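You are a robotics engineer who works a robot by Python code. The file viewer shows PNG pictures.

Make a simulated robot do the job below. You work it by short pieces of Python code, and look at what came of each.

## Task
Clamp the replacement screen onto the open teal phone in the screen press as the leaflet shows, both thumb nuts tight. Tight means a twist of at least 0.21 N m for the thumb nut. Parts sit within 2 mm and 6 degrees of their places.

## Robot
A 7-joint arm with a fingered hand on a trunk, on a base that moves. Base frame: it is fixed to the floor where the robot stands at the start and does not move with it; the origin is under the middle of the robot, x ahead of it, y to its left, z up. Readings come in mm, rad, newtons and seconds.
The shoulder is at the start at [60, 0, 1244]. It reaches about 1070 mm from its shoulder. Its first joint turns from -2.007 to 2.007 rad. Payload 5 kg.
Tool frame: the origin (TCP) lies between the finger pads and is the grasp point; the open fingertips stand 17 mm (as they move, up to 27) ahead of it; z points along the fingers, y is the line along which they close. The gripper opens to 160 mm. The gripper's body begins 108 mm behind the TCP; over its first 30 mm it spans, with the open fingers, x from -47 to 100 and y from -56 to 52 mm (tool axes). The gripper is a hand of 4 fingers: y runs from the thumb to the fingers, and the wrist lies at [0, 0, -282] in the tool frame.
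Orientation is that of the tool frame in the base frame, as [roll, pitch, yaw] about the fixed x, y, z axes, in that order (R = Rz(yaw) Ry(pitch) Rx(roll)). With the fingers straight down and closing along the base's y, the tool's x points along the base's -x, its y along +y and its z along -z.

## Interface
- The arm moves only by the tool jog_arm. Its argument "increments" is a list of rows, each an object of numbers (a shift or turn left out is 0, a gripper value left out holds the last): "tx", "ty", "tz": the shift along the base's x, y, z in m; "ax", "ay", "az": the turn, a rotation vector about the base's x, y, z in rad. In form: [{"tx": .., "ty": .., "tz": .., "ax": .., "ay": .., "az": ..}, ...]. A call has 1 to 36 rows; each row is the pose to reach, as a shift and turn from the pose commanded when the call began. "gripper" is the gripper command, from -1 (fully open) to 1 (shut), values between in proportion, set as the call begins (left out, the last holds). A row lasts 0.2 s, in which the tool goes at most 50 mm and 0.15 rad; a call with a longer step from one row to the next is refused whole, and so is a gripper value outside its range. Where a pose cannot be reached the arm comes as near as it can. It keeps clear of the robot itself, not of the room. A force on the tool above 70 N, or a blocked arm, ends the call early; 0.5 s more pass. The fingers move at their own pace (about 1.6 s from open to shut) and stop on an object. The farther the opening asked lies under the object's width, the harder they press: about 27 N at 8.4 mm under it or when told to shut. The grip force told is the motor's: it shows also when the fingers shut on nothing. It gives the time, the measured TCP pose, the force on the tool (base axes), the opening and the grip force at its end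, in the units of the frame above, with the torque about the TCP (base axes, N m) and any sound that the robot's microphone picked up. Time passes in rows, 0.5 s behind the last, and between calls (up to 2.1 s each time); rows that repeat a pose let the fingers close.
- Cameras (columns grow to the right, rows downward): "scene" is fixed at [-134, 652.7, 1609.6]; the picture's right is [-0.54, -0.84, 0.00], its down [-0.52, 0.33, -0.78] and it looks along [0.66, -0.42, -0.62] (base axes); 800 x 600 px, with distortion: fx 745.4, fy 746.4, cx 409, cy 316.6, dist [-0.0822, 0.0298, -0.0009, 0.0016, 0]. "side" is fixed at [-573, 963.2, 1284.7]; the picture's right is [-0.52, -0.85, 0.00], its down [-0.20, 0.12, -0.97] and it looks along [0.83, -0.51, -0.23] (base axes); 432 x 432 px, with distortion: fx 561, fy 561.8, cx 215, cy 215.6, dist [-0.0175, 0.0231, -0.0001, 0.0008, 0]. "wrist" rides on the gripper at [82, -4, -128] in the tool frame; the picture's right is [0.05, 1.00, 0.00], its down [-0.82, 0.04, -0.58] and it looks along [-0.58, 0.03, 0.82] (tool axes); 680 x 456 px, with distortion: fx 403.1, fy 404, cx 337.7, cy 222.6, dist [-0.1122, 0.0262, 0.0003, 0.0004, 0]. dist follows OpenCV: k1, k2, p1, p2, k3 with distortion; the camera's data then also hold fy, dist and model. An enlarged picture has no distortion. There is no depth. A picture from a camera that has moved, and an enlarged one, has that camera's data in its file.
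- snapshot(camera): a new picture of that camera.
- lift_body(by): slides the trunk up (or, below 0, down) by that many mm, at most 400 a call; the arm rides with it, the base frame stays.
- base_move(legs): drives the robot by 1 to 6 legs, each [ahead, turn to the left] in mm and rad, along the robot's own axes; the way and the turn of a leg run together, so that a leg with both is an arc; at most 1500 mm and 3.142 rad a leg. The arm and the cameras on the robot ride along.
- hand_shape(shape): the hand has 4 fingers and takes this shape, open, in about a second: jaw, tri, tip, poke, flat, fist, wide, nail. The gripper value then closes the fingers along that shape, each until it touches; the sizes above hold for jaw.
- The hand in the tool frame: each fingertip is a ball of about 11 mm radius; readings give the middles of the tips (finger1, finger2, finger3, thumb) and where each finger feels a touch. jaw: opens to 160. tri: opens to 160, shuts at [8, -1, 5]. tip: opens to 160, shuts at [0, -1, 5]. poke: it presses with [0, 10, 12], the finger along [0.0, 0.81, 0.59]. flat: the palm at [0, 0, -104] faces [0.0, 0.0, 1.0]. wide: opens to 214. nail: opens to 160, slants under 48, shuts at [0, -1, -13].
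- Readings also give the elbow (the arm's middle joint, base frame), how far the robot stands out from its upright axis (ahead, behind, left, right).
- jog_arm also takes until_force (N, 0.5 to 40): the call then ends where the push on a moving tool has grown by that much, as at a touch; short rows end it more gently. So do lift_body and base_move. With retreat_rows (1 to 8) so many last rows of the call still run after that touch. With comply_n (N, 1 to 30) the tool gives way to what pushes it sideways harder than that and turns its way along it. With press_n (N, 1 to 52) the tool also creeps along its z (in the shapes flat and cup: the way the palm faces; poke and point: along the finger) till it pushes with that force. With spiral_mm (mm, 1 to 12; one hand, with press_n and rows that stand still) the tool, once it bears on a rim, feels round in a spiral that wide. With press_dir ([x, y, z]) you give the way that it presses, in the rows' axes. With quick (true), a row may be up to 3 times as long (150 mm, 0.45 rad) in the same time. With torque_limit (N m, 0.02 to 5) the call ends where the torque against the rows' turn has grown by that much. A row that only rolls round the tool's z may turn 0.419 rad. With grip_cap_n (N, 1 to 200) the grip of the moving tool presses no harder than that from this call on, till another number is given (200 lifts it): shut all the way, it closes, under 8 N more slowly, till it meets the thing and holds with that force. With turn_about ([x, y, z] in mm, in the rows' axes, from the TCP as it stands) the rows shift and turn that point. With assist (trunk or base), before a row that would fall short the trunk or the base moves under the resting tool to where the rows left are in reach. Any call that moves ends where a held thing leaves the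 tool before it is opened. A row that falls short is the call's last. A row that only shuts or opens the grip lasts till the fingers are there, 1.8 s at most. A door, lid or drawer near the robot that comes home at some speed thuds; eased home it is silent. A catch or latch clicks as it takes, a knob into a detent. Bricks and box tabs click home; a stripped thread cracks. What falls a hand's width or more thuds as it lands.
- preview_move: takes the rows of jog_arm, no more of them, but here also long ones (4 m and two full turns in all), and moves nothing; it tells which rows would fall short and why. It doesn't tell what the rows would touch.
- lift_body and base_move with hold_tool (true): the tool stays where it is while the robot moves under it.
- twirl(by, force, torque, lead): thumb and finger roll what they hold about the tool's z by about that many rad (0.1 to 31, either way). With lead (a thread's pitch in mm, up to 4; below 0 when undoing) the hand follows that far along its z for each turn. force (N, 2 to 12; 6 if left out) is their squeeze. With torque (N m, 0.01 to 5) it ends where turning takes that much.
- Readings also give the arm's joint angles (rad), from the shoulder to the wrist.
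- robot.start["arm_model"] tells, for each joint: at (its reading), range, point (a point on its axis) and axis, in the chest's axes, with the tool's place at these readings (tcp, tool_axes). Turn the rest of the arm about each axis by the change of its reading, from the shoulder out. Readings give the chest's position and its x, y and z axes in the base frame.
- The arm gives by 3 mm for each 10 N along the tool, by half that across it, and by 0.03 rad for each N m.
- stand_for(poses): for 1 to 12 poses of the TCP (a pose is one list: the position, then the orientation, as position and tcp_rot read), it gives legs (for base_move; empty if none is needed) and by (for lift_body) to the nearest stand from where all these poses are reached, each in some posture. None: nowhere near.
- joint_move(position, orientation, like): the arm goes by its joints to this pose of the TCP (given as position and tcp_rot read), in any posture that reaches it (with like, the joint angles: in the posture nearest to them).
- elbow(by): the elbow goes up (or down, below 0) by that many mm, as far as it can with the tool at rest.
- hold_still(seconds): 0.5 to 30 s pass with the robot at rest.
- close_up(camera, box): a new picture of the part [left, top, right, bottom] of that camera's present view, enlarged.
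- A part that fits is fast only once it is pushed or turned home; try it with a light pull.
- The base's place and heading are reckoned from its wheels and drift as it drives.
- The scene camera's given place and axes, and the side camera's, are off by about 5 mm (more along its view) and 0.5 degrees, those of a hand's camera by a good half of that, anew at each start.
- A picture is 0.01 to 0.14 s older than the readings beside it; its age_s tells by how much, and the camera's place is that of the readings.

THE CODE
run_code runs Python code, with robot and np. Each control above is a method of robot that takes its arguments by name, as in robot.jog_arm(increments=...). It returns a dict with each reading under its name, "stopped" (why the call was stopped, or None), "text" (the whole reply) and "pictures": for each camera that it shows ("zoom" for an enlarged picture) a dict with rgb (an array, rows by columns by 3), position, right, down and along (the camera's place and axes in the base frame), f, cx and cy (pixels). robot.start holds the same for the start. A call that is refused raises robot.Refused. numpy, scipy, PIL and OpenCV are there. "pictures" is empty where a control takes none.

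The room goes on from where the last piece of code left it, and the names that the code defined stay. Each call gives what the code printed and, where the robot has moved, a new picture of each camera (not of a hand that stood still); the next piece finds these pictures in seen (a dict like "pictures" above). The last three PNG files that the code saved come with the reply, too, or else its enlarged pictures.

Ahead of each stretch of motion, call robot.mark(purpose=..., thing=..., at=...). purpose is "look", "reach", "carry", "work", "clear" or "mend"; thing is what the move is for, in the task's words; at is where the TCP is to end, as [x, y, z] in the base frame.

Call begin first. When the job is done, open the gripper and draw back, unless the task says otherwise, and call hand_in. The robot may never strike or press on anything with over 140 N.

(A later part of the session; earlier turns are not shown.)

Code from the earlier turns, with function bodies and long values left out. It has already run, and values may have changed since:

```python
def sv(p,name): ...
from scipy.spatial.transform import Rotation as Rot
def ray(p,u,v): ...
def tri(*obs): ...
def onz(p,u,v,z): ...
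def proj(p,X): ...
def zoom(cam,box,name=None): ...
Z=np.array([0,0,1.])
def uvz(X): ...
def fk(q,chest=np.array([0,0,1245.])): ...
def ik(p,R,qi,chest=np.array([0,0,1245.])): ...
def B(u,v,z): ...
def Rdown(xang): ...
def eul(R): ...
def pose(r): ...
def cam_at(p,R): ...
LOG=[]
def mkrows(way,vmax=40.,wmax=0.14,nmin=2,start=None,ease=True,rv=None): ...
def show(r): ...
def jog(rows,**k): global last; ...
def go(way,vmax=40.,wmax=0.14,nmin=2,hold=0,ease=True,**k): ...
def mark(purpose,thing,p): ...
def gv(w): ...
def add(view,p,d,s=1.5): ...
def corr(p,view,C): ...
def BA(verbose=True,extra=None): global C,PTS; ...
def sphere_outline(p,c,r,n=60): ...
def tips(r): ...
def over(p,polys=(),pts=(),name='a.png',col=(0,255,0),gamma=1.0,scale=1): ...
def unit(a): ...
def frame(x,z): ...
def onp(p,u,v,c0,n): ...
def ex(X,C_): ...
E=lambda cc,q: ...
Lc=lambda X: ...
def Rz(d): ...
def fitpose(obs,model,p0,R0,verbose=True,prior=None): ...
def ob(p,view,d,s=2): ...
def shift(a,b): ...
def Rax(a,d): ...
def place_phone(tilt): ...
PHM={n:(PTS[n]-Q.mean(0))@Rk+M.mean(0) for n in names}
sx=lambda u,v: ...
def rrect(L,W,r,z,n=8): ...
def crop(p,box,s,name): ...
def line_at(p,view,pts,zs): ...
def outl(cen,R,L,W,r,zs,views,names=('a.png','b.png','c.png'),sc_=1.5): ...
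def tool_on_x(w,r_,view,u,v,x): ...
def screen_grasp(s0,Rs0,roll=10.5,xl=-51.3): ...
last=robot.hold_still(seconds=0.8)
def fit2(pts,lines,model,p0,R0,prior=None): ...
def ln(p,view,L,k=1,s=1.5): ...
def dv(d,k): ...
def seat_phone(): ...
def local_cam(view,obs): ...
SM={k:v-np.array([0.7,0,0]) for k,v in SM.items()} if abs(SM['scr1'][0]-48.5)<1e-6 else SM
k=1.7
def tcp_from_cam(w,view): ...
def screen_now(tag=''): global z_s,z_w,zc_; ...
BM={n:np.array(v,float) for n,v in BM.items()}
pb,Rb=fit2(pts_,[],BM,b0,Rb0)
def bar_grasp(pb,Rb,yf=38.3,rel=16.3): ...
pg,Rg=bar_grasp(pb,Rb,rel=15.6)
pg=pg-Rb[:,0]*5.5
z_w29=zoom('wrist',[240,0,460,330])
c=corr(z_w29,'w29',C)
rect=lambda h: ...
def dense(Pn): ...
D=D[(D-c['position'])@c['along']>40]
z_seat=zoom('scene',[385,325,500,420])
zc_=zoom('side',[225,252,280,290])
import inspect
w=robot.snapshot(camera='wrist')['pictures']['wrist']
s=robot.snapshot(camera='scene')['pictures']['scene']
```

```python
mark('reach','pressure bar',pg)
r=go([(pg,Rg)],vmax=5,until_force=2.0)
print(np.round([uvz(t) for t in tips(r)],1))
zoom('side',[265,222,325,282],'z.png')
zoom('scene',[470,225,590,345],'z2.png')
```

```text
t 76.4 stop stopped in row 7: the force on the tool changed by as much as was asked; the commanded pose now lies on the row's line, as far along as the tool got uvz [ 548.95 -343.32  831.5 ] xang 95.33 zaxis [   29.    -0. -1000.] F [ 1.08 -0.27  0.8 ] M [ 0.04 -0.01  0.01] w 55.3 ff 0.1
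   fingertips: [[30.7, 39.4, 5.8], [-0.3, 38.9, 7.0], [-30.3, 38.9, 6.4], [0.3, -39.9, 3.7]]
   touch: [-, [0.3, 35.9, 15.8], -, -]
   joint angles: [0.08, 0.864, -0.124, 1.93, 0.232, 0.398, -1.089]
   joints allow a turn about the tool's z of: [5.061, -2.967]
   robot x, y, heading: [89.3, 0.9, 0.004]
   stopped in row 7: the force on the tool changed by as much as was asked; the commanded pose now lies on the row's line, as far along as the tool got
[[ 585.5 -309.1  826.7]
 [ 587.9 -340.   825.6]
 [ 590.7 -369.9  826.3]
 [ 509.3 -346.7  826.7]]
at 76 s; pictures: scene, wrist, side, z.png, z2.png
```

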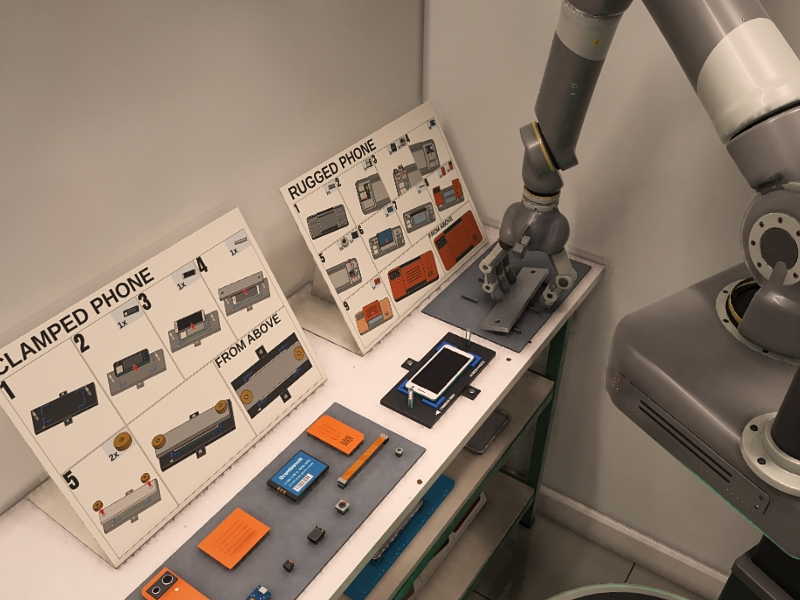

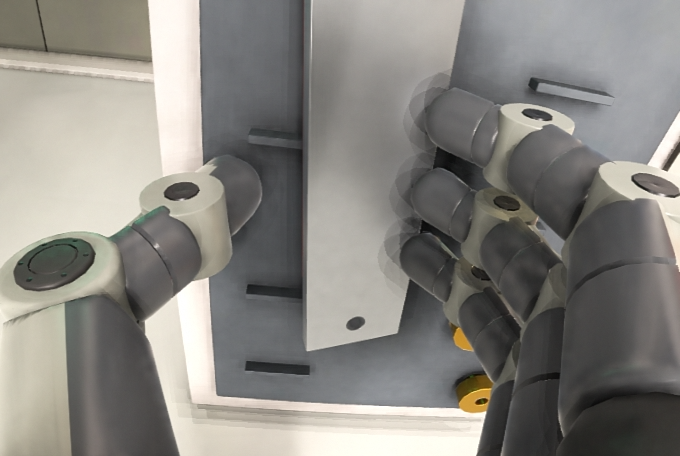

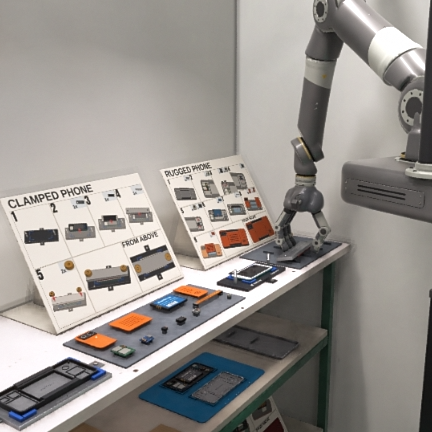

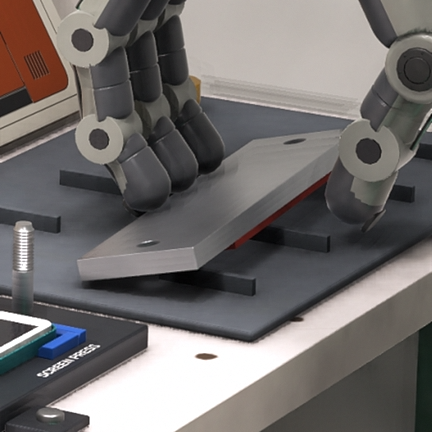

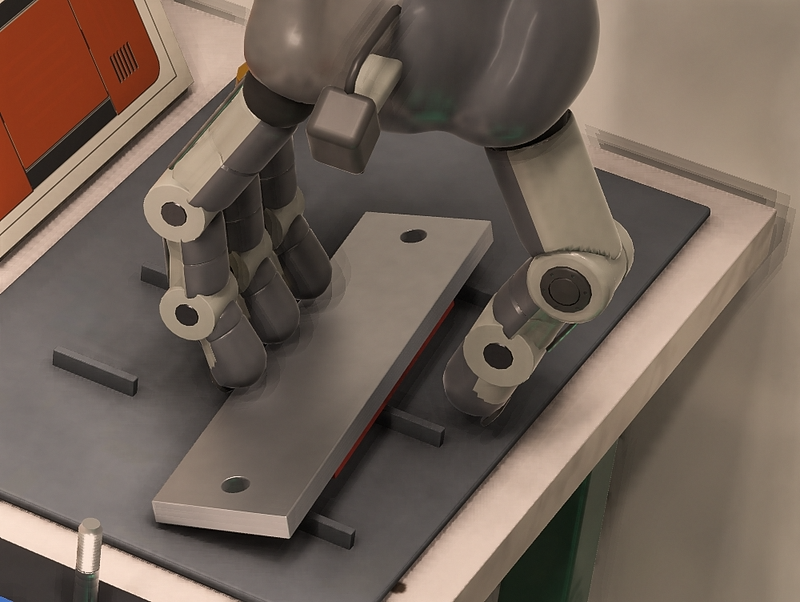

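```python
r=jog([dict(tx=0.0)]*10,gripper=1.0,grip_cap_n=25)
print(np.round([uvz(t) for t in tips(r)],1))
zoom('side',[265,222,325,282],'z.png')
zoom('scene',[470,225,590,345],'z2.png')
```

```text
t 79.8 stop None uvz [ 549.22 -343.22  831.9 ] xang 95.39 zaxis [   29.     6. -1000.] F [ 0.2  -0.53  1.5 ] M [ 0.04 -0.15  0.01] w 36.2 ff 25.1
   mean force: [1.07, 0.5, 1.44]
   fingertips: [[29.7, 37.2, 7.2], [0.1, 36.3, 7.5], [-30.1, 37.0, 6.9], [-0.2, -21.4, 3.5]]
   touch: [[31.4, 37.4, 19.1], [1.9, 36.3, 18.7], [-29.8, 36.4, 18.8], [-0.3, -12.2, 6.2]]
   joint angles: [0.086, 0.864, -0.12, 1.925, 0.23, 0.407, -1.094]
   joints allow a turn about the tool's z of: [5.061, -2.967]
   robot x, y, heading: [89.3, 0.9, 0.004]
[[ 583.7 -310.1  825.9]
 [ 585.6 -339.7  825.5]
 [ 589.1 -369.7  826. ]
 [ 528.  -345.4  827.8]]
at 80 s; pictures: scene, wrist, side, z.png, z2.png
```

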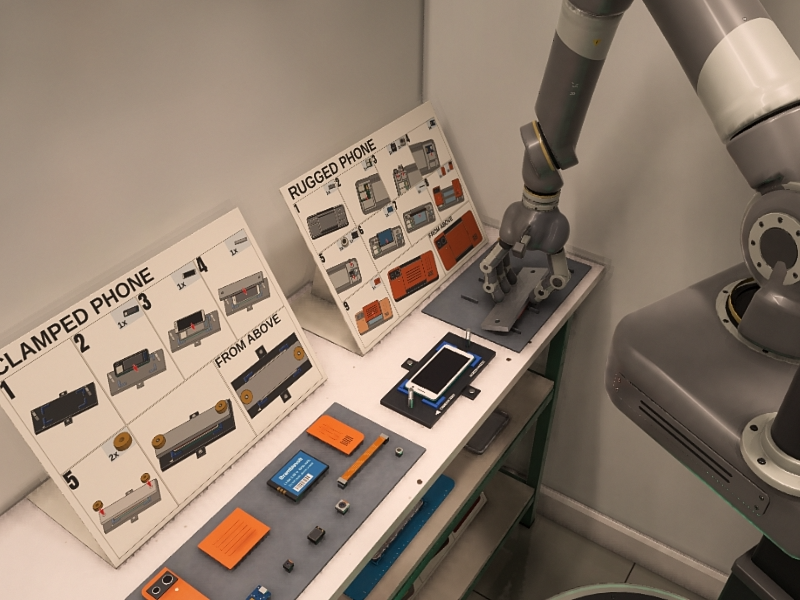

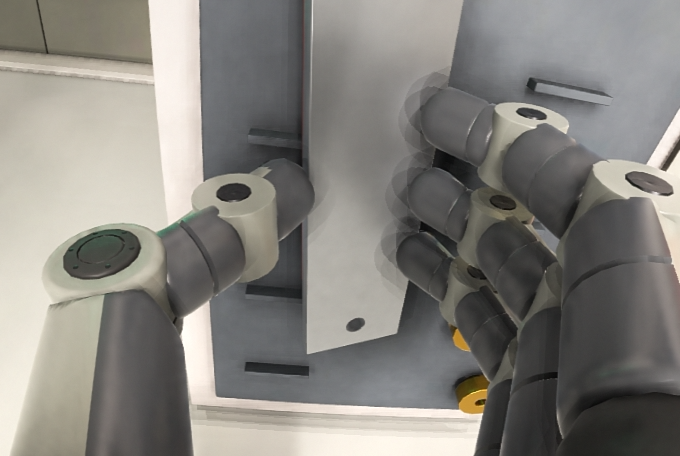

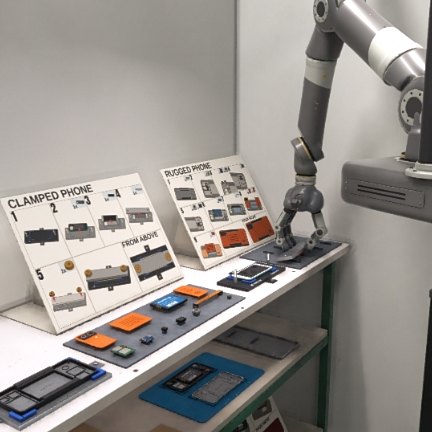

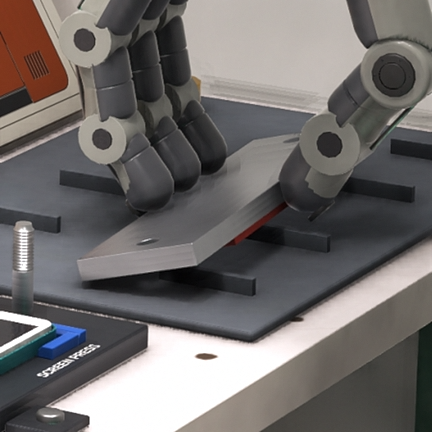

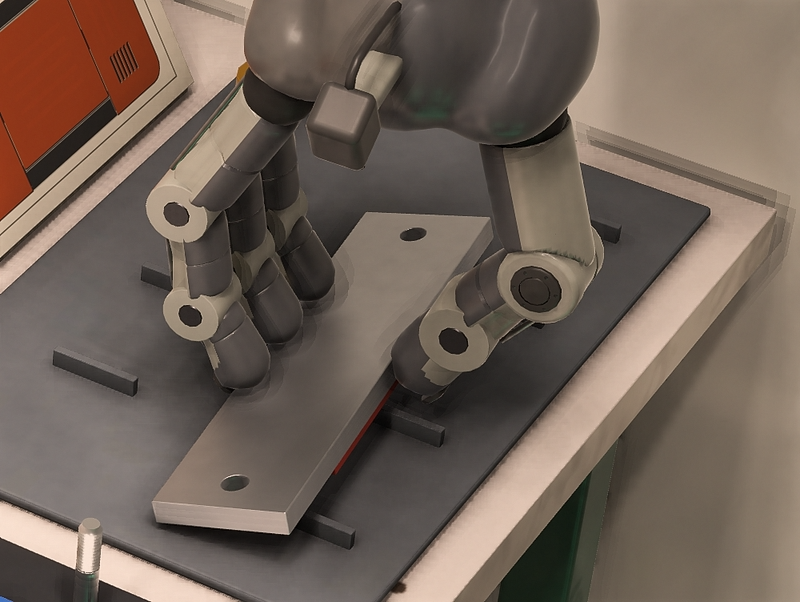

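```python
p,R=pose(last)
mark('carry','pressure bar',B(560,-97,880))
r=go([(p+Z*18,R)],vmax=5,hold=1)
zoom('side',[265,215,325,275],'z.png')
zoom('scene',[470,220,590,340],'z2.png')
```

```text
t 81.2 stop None uvz [ 548.15 -342.19  850.1 ] xang 95.33 zaxis [   23.     7. -1000.] F [-0.5   0.11 -3.1 ] M [-0.04 -0.05  0.  ] w 35.8 ff 25.0
   fingertips: [[29.7, 37.2, 7.2], [0.1, 36.3, 7.5], [-30.1, 37.0, 6.9], [-0.2, -21.4, 3.5]]
   touch: [[31.2, 36.8, 19.0], [0.6, 37.6, 18.1], [-30.0, 36.2, 19.8], [-0.3, -11.7, 5.9]]
   joint angles: [0.072, 0.824, -0.136, 1.939, 0.209, 0.445, -1.091]
   joints allow a turn about the tool's z of: [5.061, -2.967]
   robot x, y, heading: [89.3, 0.9, 0.004]
at 81 s; pictures: scene, wrist, side, z.png, z2.png
```

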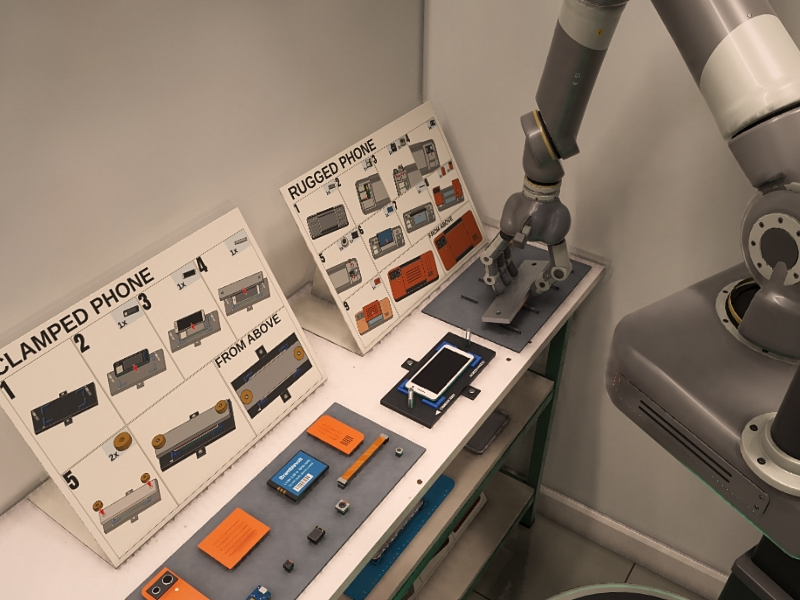

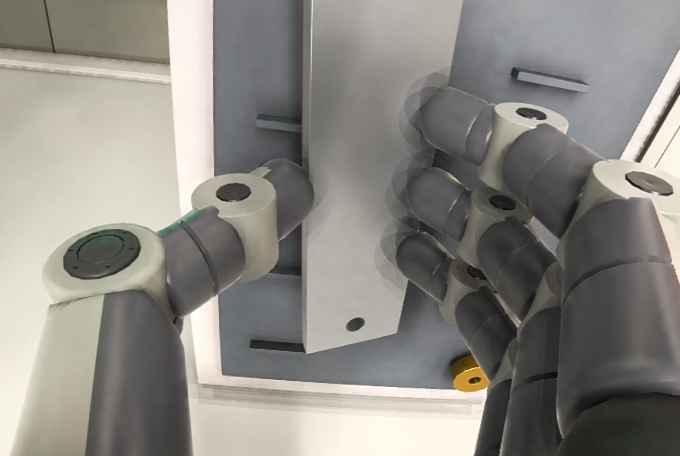

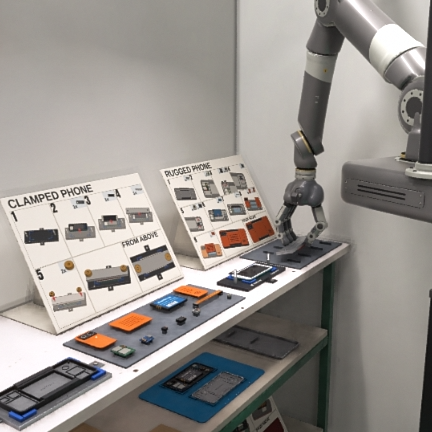

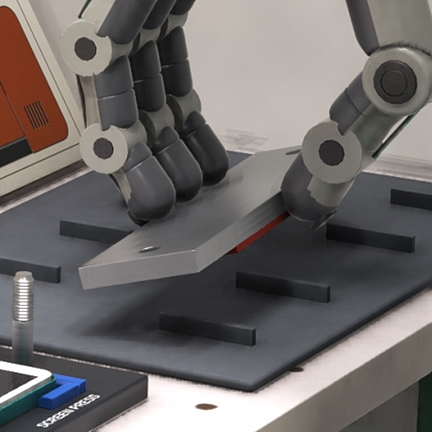

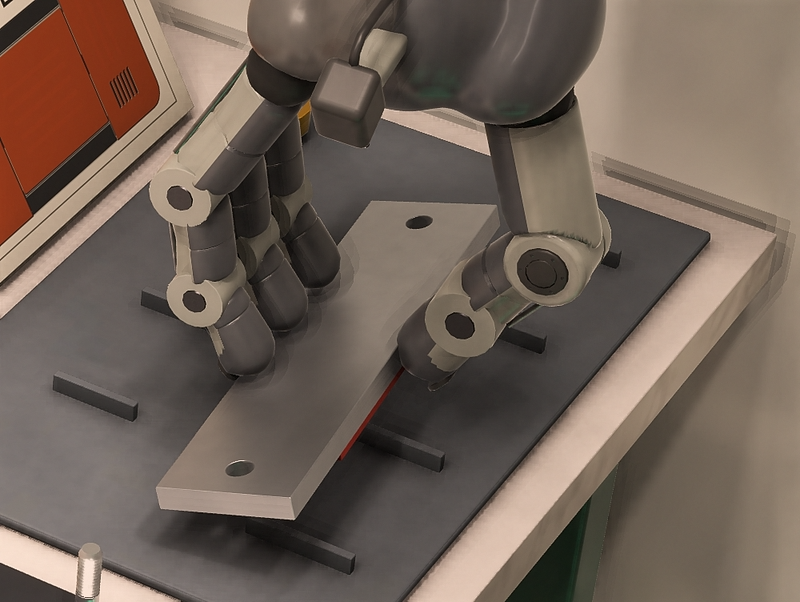

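```python
rB=last
zs=zoom('scene',[470,220,590,340]);zd=zoom('side',[265,215,325,275]);wB=seen['wrist']
pg2,Rg2=pose(LOG[-2]);p,R=pose(rB)
pb1=pb+(p-pg2);Rb1=Rb.copy()
def bar_polys(c,pb,Rb):
    t=np.linspace(0,2*np.pi,40)
    P=lambda X:proj(c,pb+np.array(X)@Rb.T)
    def seg(a,b): return P(np.linspace(BM[a],BM[b],12))
    out=[seg('bar1','bar2'),seg('bar2','bar3'),seg('bar3','bar4'),seg('bar4','bar1'),seg('bar2b','bar3b'),seg('bar3b','bar4b'),seg('bar3','bar3b'),seg('bar4','bar4b')]
    for s in(84,-84): out.append(P(np.c_[s+5*np.cos(t),5*np.sin(t),0*t]))
    return out
over(zs,bar_polys(corr(zs,'scene',C),pb1,Rb1),name='a.png',scale=k)
over(zd,bar_polys(corr(zd,'side',C),pb1,Rb1),name='b.png',scale=k*1.5)
zw=zoom('wrist',[270,260,440,374]);
over(zw,bar_polys(corr(zw,'wB',C),pb1,Rb1),name='c.png',scale=k)
print(zs['rgb'].shape,zd['rgb'].shape,zw['rgb'].shape,C.keys())
```

```text
(602, 800, 3) (432, 432, 3) (455, 680, 3) dict_keys(['scene', 'side', 'wrist', 'w0', 'w1', 'w11', 'w13', 'w14', 'w18', 'w2', 'w3', 'w8', 'w9', 'w19', 'w20', 'w22', 'w23', 'w24', 'w25', 'w26', 'w27', 'w28'])
at 81 s; pictures: a.png, b.png, c.png
```

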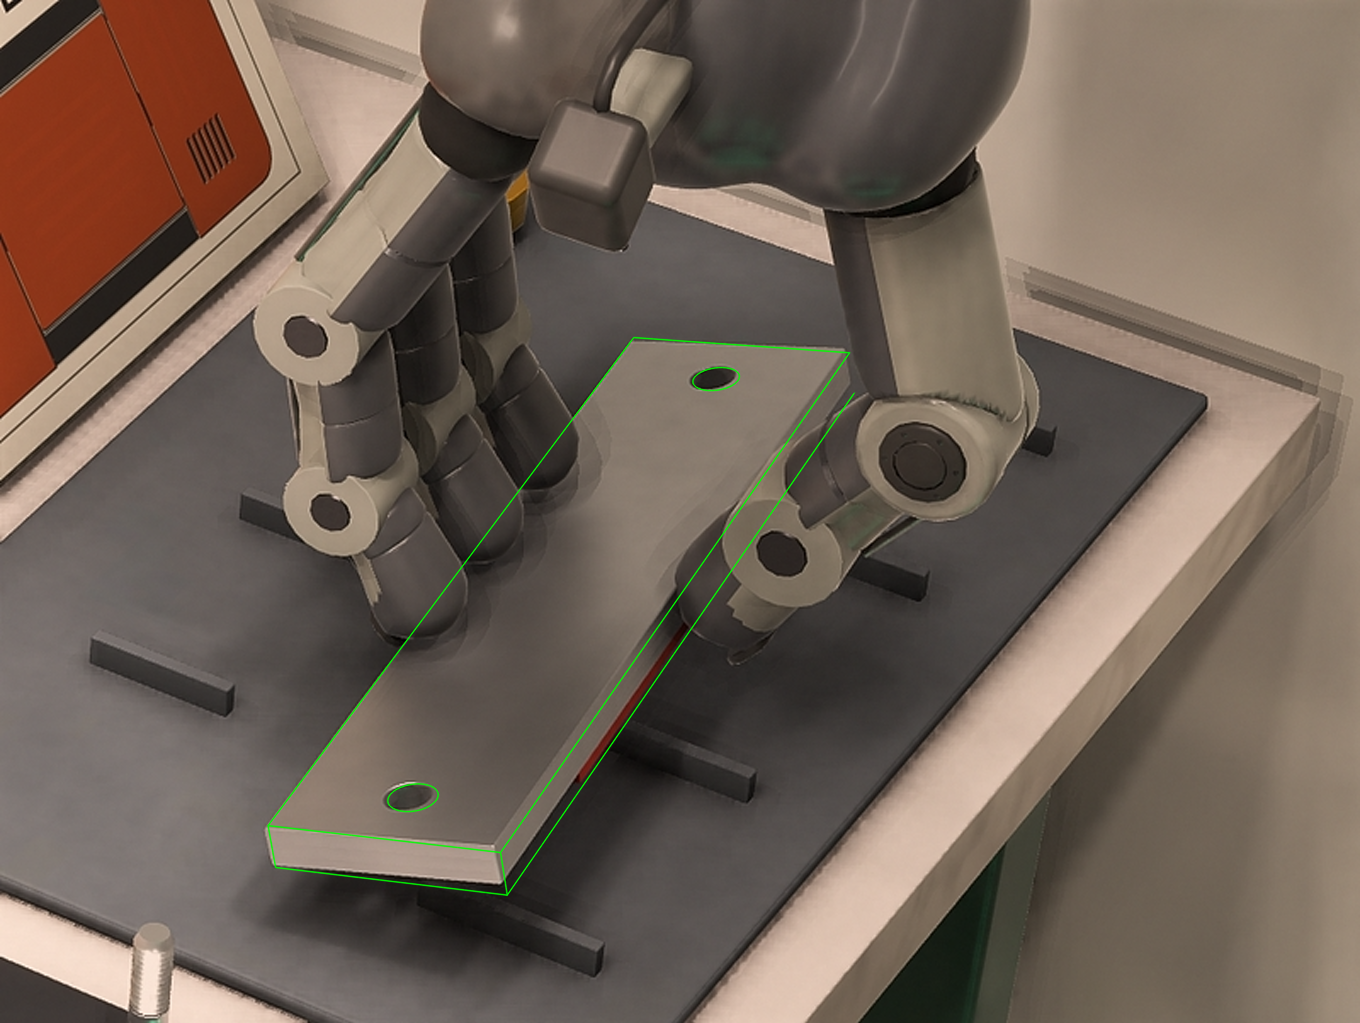

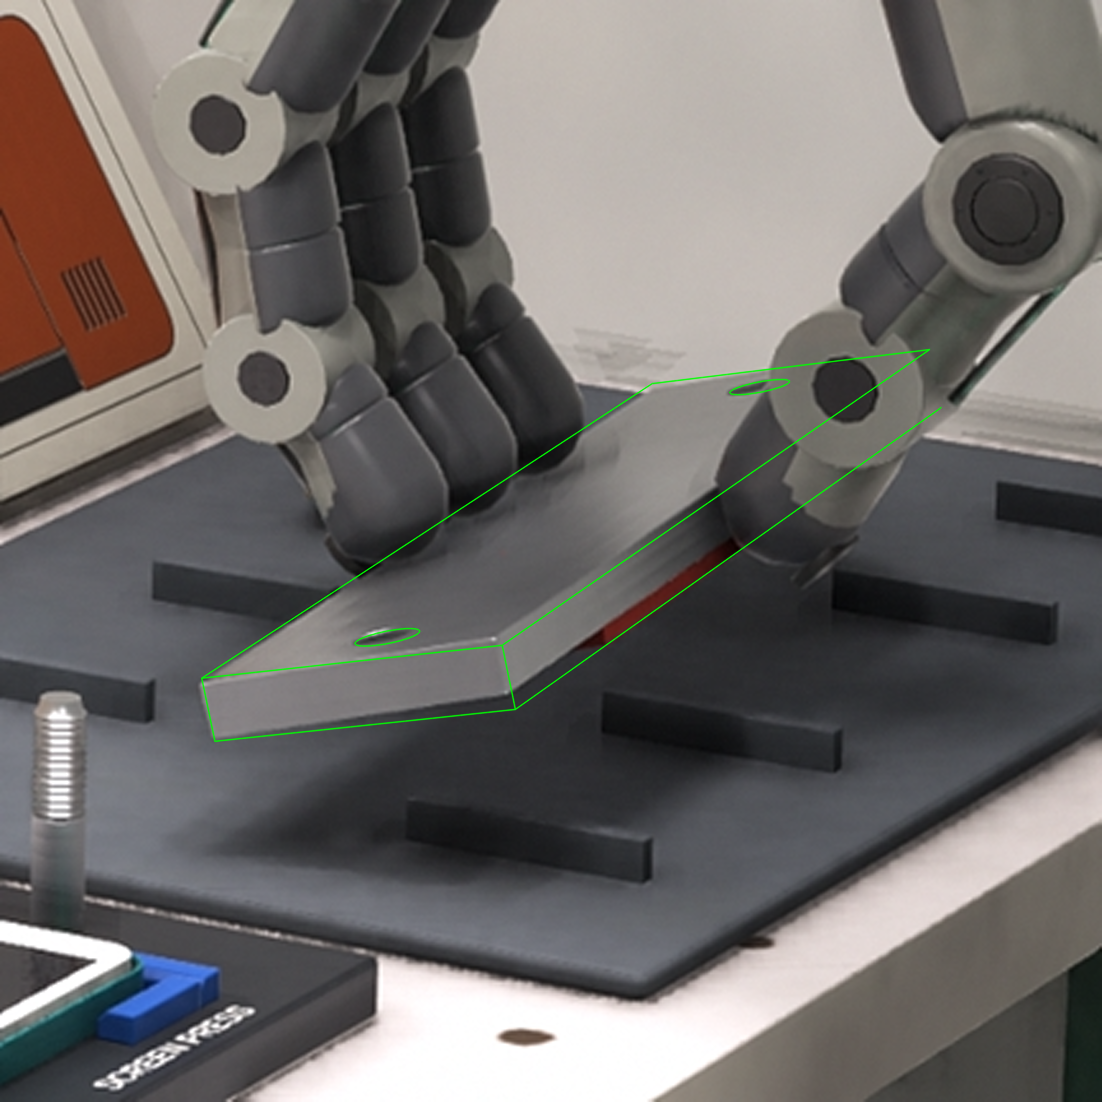

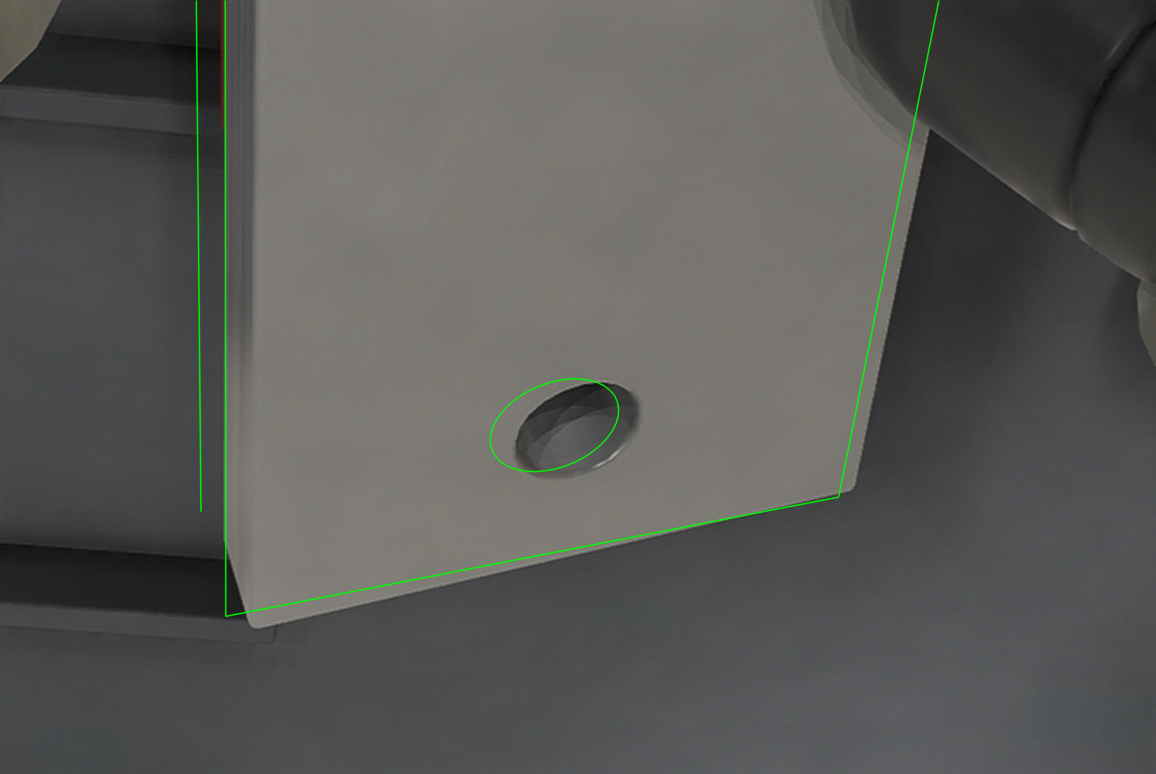

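```python
pts=ob(zs,'scene',dv({'bar1':(632,340),'bar2':(847,348),'bar3':(495,845),'bar4':(266,828),'holeFar':(714,377),'holeNear':(410,797)},k),1.5)+ob(zs,'scene',dv({'bar3b':(503,884),'bar4b':(274,867)},k),3)
pts+=ob(zd,'side',dv({'bar4':(200,682),'bar3':(498,638),'bar1':(651,385),'holeNear':(385,635)},k*1.5),1.5)+ob(zd,'side',dv({'bar3b':(509,694),'bar4b':(213,739)},k*1.5),3)
pb2,Rb2=fit2(pts,[],BM,pb1,Rb1)
print(uvz(pb2),np.round([uvz(c*1000) for c in Rb2.T]), 'roll',np.degrees(np.arcsin(Rb2[2,1])))
# wrist only
ptw=ob(zw,'wB',dv({'bar1':(856,489),'bar2':(250,630),'holeFar':(577,430)},k),2)
lw=ln(zw,'wB',[('bar1','bar4',[(928,135)]),('bar2','bar3',[(254,20)])],k=k)+ln(wB,'wB',[('bar1','bar4',[(463,2),(450,70)]),('bar2','bar3',[(312,2)])],k=1,s=0.7)
pb3,Rb3=fit2(ptw,lw,BM,pb2,Rb2,prior=np.array([3,3,3,.02,.02,.02]))
print(uvz(pb3),np.round([uvz(c*1000) for c in Rb3.T]), 'roll',np.degrees(np.arcsin(Rb3[2,1])))
print(uvz(p),np.round([uvz(c*1000) for c in R.T]))
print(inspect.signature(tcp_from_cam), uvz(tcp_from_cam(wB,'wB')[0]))
```

```text
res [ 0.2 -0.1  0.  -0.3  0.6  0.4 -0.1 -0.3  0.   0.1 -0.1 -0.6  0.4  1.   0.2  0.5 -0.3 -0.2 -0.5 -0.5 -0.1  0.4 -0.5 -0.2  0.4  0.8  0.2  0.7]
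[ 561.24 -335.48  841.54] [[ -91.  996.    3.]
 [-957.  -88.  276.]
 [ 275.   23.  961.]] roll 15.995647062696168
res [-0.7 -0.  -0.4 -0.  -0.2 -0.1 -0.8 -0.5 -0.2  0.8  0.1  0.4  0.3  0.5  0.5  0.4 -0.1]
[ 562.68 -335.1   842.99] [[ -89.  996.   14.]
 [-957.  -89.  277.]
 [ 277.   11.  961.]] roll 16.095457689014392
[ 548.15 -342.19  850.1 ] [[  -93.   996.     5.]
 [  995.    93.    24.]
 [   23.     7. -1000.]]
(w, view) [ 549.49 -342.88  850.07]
at 81 s; pictures: none, as the robot has not moved
```

```python
pm=B(548.8,-343.0,850.0);Rm=Rg.copy()
Rm=Rot.from_matrix([pose(LOG[-1])[1],pose(LOG[-2])[1],pose(LOG[-3])[1]]).mean().as_matrix()
tb=Rm.T@(pb2-pm);Tb=Rm.T@Rb2
print('tips in bar frame',np.round((np.array(rB['fingertips'])-tb)@Tb,1))
mid=(PTS['studR']+PTS['studL'])/2;sd=unit(PTS['studL']-PTS['studR'])
Rbt=frame(sd,Z);print(np.round([uvz(c) for c in Rbt.T],3),np.linalg.norm(PTS['studL']-PTS['studR']))
def tcp_for_bar(pb_,Rb_):
    R=Rb_@Tb.T;return pb_-R@tb,R
def barat(z): q=mid.copy();q[2]=z;return q
ph,Rh=tcp_for_bar(barat(864),Rbt)
print(uvz(ph),np.round([uvz(c) for c in Rh.T],3))
p,R=pose(last)
Rbm=Rot.from_rotvec(0.45*Rot.from_matrix(Rbt@Rb2.T).as_rotvec()).as_matrix()@Rb2
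way=[tcp_for_bar(B(562,-328,866),Rot.from_rotvec(0.2*Rot.from_matrix(Rbt@Rb2.T).as_rotvec()).as_matrix()@Rb2),tcp_for_bar(B(564,-295,882),Rbm),tcp_for_bar(B(571,-140,882),Rbt),tcp_for_bar(B(572,-102,874),Rbt),(ph,Rh)]
rows=mkrows(way,22,0.06,2)
print(len(rows));print(robot.preview_move(increments=rows)['text'])
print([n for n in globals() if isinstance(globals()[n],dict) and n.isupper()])
```

```text
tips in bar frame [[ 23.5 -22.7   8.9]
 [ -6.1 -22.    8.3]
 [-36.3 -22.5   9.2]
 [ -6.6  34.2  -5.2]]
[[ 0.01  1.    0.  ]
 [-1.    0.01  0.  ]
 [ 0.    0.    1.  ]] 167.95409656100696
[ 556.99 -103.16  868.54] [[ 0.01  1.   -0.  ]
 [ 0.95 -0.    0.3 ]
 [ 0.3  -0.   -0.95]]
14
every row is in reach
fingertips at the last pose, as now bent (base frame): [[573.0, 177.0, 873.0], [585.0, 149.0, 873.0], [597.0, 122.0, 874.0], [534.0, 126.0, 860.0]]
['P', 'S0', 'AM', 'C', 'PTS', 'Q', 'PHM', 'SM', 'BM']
at 81 s; pictures: scene, wrist, side
```

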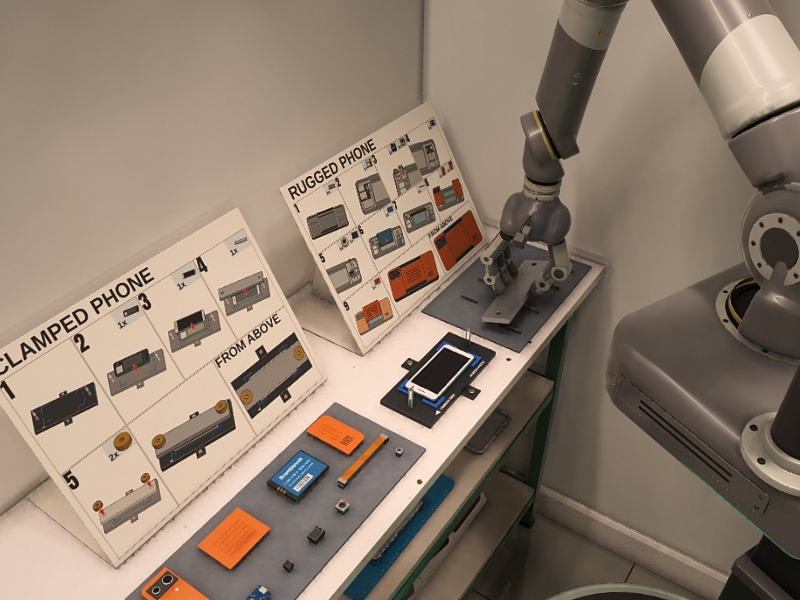

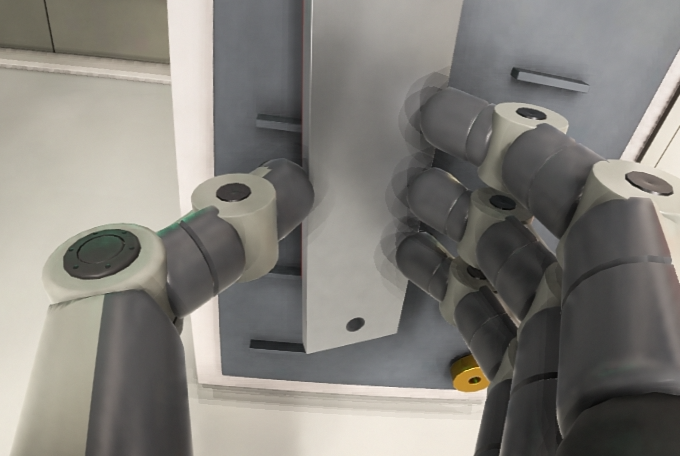

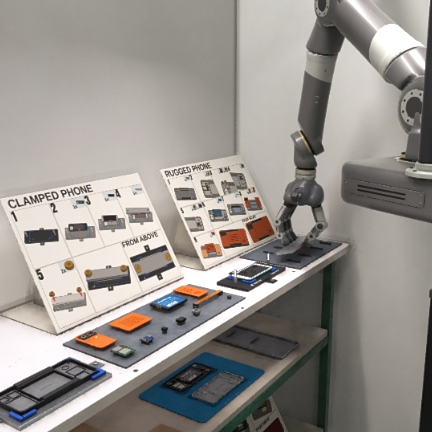

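```python
mark('carry','pressure bar',tcp_for_bar(barat(833),Rbt)[0])
r=jog(rows+[rows[-1]])
rC=r;wC=r['pictures']['wrist']
zs=zoom('scene',[385,305,500,420]);zd=zoom('side',[222,238,282,298])
over(zs,bar_polys(corr(zs,'scene',C),barat(864),Rbt),name='a.png',scale=k)
over(zd,bar_polys(corr(zd,'side',C),barat(864),Rbt),name='b.png',scale=k*1.5)
zw=zoom('wrist',[270,260,440,374]);
over(zw,bar_polys(corr(zw,'wC',C),barat(864),Rbt),name='c.png',scale=k)
```

```text
t 84.5 stop None uvz [ 558.33 -103.86  867.8 ] xang 89.95 zaxis [ 306.   -5. -952.] F [-0.74  0.55 -2.  ] M [-0.05  0.04 -0.02] w 35.2 ff 24.7
   fingertips: [[29.8, 36.7, 6.2], [0.1, 36.3, 7.5], [-30.1, 37.0, 6.9], [-0.6, -20.3, 4.2]]
   touch: [[30.9, 36.3, 19.5], [1.1, 35.7, 19.2], [-30.2, 35.3, 18.9], [0.0, -11.7, 5.0]]
   joint angles: [0.065, 0.71, 0.368, 2.407, 0.684, -0.351, -0.75]
   joints allow a turn about the tool's z of: [4.363, -5.411]
   robot x, y, heading: [89.3, 0.9, 0.004]
Traceback (most recent call last):
  File "code88", line 3, in <module>
    rC=r;wC=r['pictures']['wrist']
            ~~~~~~~~~~~~~^^^^^^^^^
KeyError: 'wrist'
at 85 s; pictures: scene, wrist, side
```

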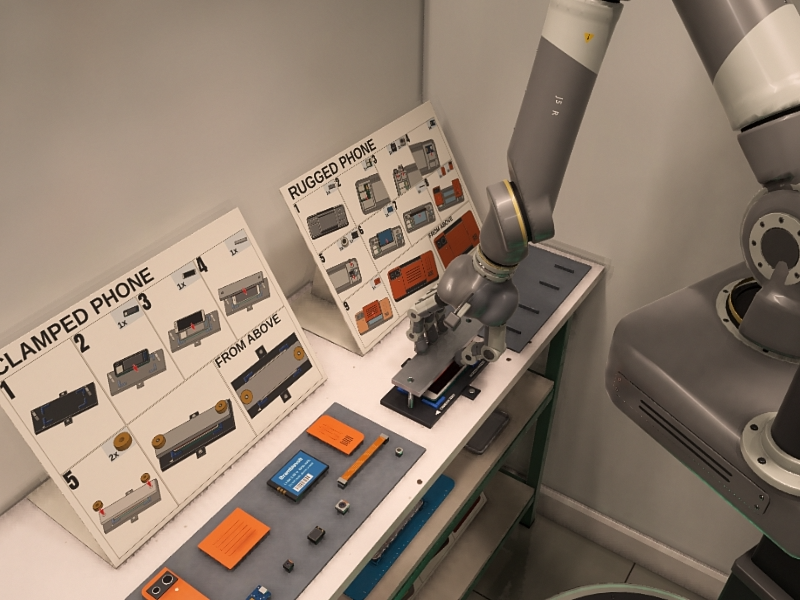

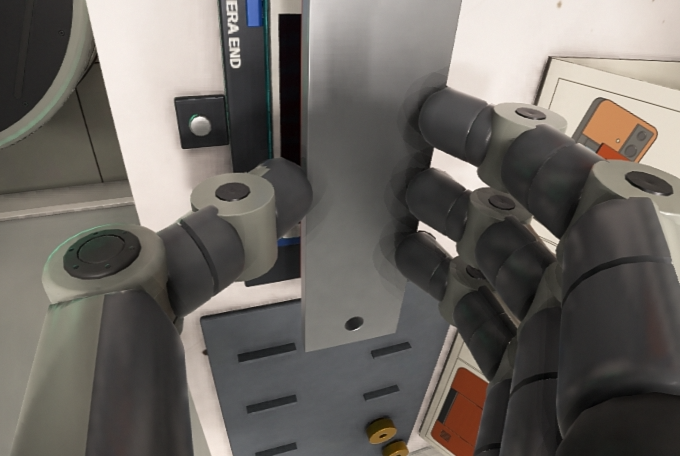

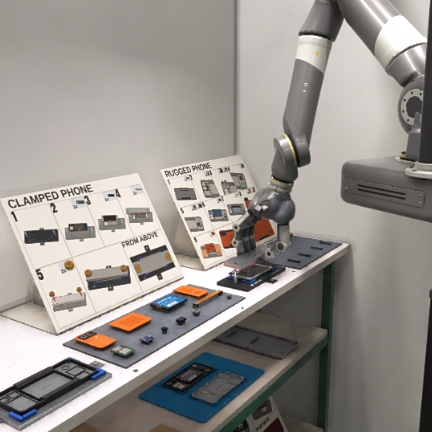

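```python
rC=last;wC=seen['wrist']
zs=zoom('scene',[385,305,500,420]);zd=zoom('side',[222,238,282,298])
def stud_polys(c):
    t=np.linspace(0,2*np.pi,30);o=[]
    for n in('studL','studR'):
        o.append(proj(c,PTS[n]+np.c_[3*np.cos(t),3*np.sin(t),0*t]))
    return o
cs=corr(zs,'scene',C);cd=corr(zd,'side',C)
over(zs,bar_polys(cs,barat(864),Rbt)+stud_polys(cs),name='a.png',scale=k)
over(zd,bar_polys(cd,barat(864),Rbt)+stud_polys(cd),name='b.png',scale=k*1.5)
zw=zoom('wrist',[270,260,440,374]);
over(zw,bar_polys(corr(zw,'wC',C),barat(864),Rbt),name='c.png',scale=k)
```

```text
at 85 s; pictures: a.png, b.png, c.png
```

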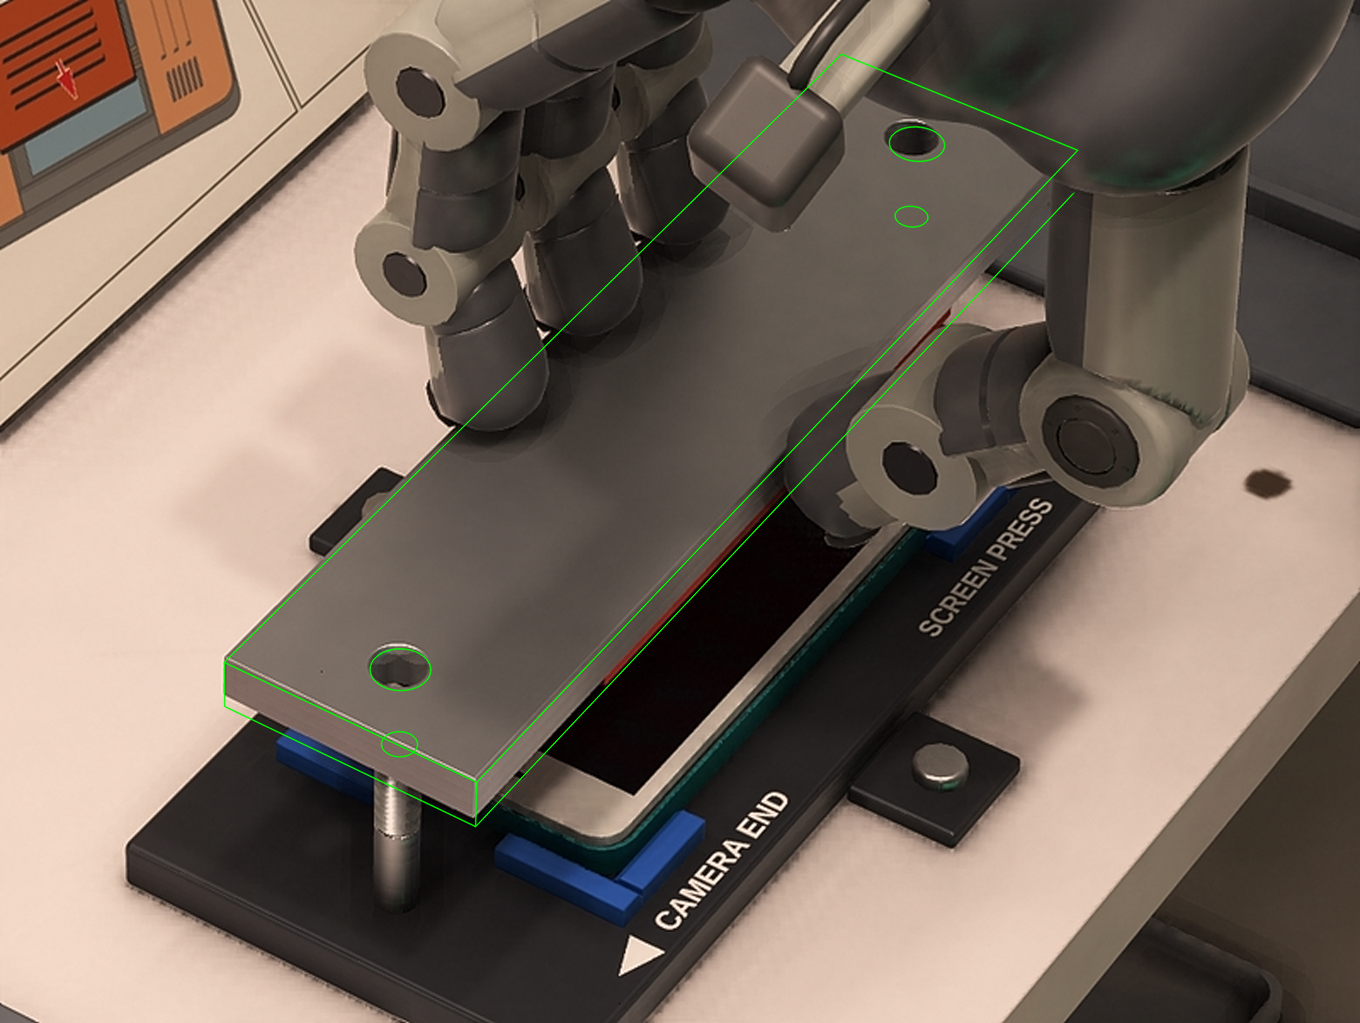

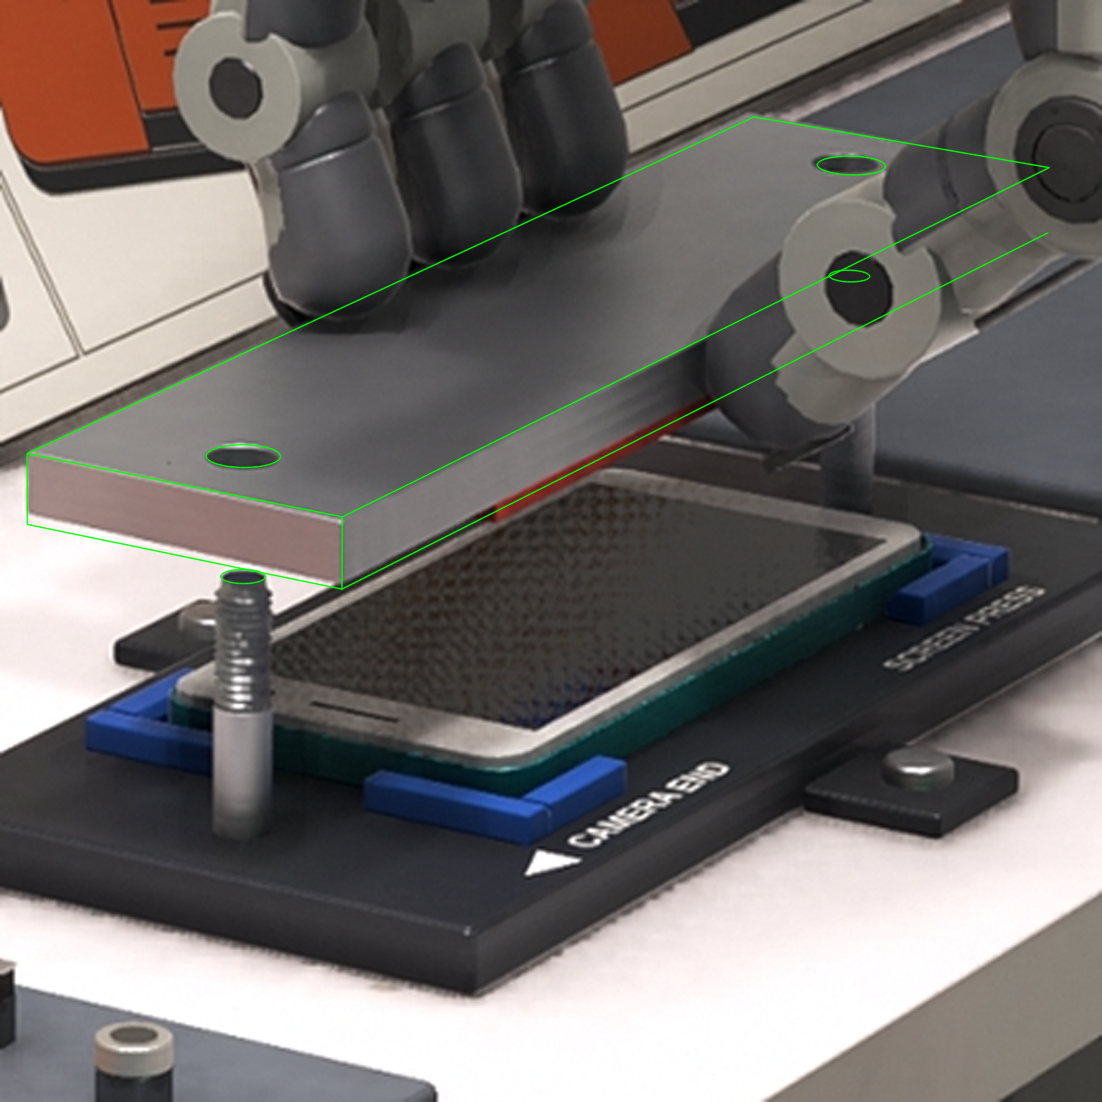

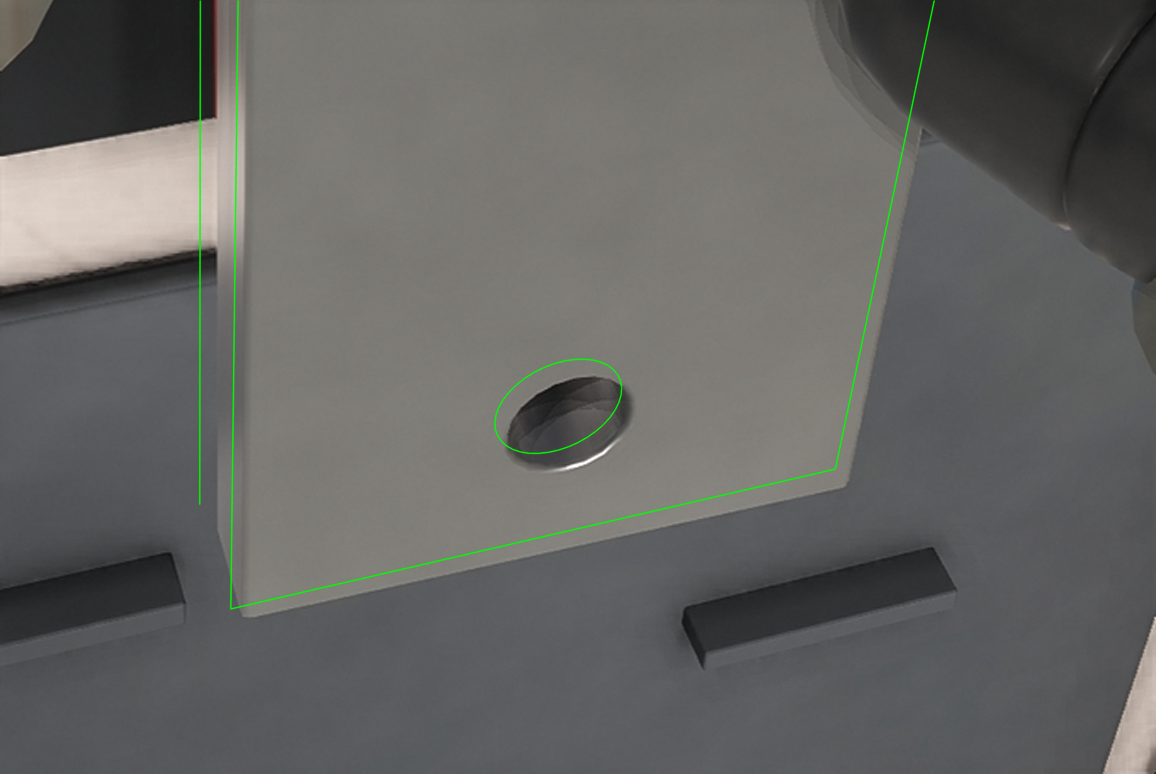

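```python
pts=ob(zs,'scene',dv({'bar4':(225,657),'bar3':(476,776),'holeNear':(400,666),'holeFar':(912,138)},k),1.5)
pts+=ob(zd,'side',dv({'bar4':(28,453),'bar3':(342,516),'holeNear':(243,455),'holeFar':(846,163),'bar1':(750,115)},k*1.5),1.5)
pb4,Rb4=fit2(pts,[],BM,barat(864),Rbt)
print(uvz(pb4),np.round([uvz(c*1000) for c in Rb4.T]))
for h,s in(('holeNear','studL'),('holeFar','studR')): print(uvz(pb4+Rb4@BM[h]-PTS[s]))
def T2(a,b): return tri([(cs,a[0]/k,a[1]/k),(cd,b[0]/k/1.5,b[1]/k/1.5)])
try:
    print(T2((826,542),(768,467)))
except Exception as e: print(e)
print(np.round([uvz(t) for t in tips(rC)],1))
print(PHM,SM)
```

```text
res [-0.3  0.3  0.4  0.3  0.1 -0.6  0.4  0.  -0.4 -0.   0.  -0.  -0.1  0.1  0.   0.1 -0.4 -0. ]
[573.08 -98.4  863.48] [[    4.  1000.    -1.]
 [-1000.     4.     0.]
 [    0.     1.  1000.]]
[ 0.84 -1.45 16.39]
[ 1.46 -1.5  16.54]
not enough values to unpack (expected 3, got 2)
[[ 595.2  -74.1  873. ]
 [ 595.2 -103.8  871.8]
 [ 595.6 -134.   872.7]
 [ 540.3 -104.5  857.6]]
{'b1': array([28.1 , 19.92, -1.22]), 'b2': array([ 27.79, -20.21,  -1.12]), 'b3': array([-40.34, -20.15,  -0.51]), 'b4': array([-39.93,  19.84,  -1.29]), 'sh1': array([54.96, 21.83, -0.97]), 'sh2': array([54.78, -8.22, -0.79]), 'sh3': array([33.04, -8.19, -0.85]), 'sh4': array([32.98, 21.75, -0.79]), 'u1': array([-44.9 ,  18.06,  -1.31]), 'u2': array([-45.18, -18.23,  -0.55]), 'u3': array([-55.2 , -18.14,  -0.93]), 'u4': array([-54.94,  17.86,  -1.43]), 'cam': array([ 48.94, -17.21,  -1.24])} {'scr1': array([ 47.8, -24.9,   0. ]), 'scr2': array([47.8, 24.9,  0. ]), 'scr3': array([-51.8,  24.9,   0. ]), 'scr4': array([-51.8, -24.9,   0. ]), 'fcam': array([ 54.4, -15.2,   0. ])}
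at 85 s; pictures: none, as the robot has not moved
```

```python
def T2(a,b):
    X,e=tri((cs,a[0]/k,a[1]/k),(cd,b[0]/k/1.5,b[1]/k/1.5));return uvz(X),e.round(2)
print('nail tip',T2((826,542),(768,467)))
print('screen near edge',[uvz(onz(cs,u/k,v/k,819.2)) for u,v in((640,822),(750,700),(850,595))])
print('phone near edge',[uvz(onz(cs,u/k,v/k,817.65)) for u,v in((640,838),(750,718),(860,600))])
print('pad corner',T2((606,684),(495,520)))
z3=zoom('side',[255,252,277,274],'z.png')
```

```text
nail tip (array([539.46, -97.9 , 845.16]), array([0.61, 0.61]))
screen near edge [array([543.69, -44.21, 819.2 ]), array([543.68, -80.44, 819.2 ]), array([ 542.89, -113.39,  819.2 ])]
phone near edge [array([542.45, -42.3 , 817.65]), array([542.13, -78.  , 817.65]), array([ 541.54, -114.75,  817.65])]
pad corner (array([549.23, -40.43, 851.41]), array([0.02, 0.02]))
at 85 s; pictures: z.png
```

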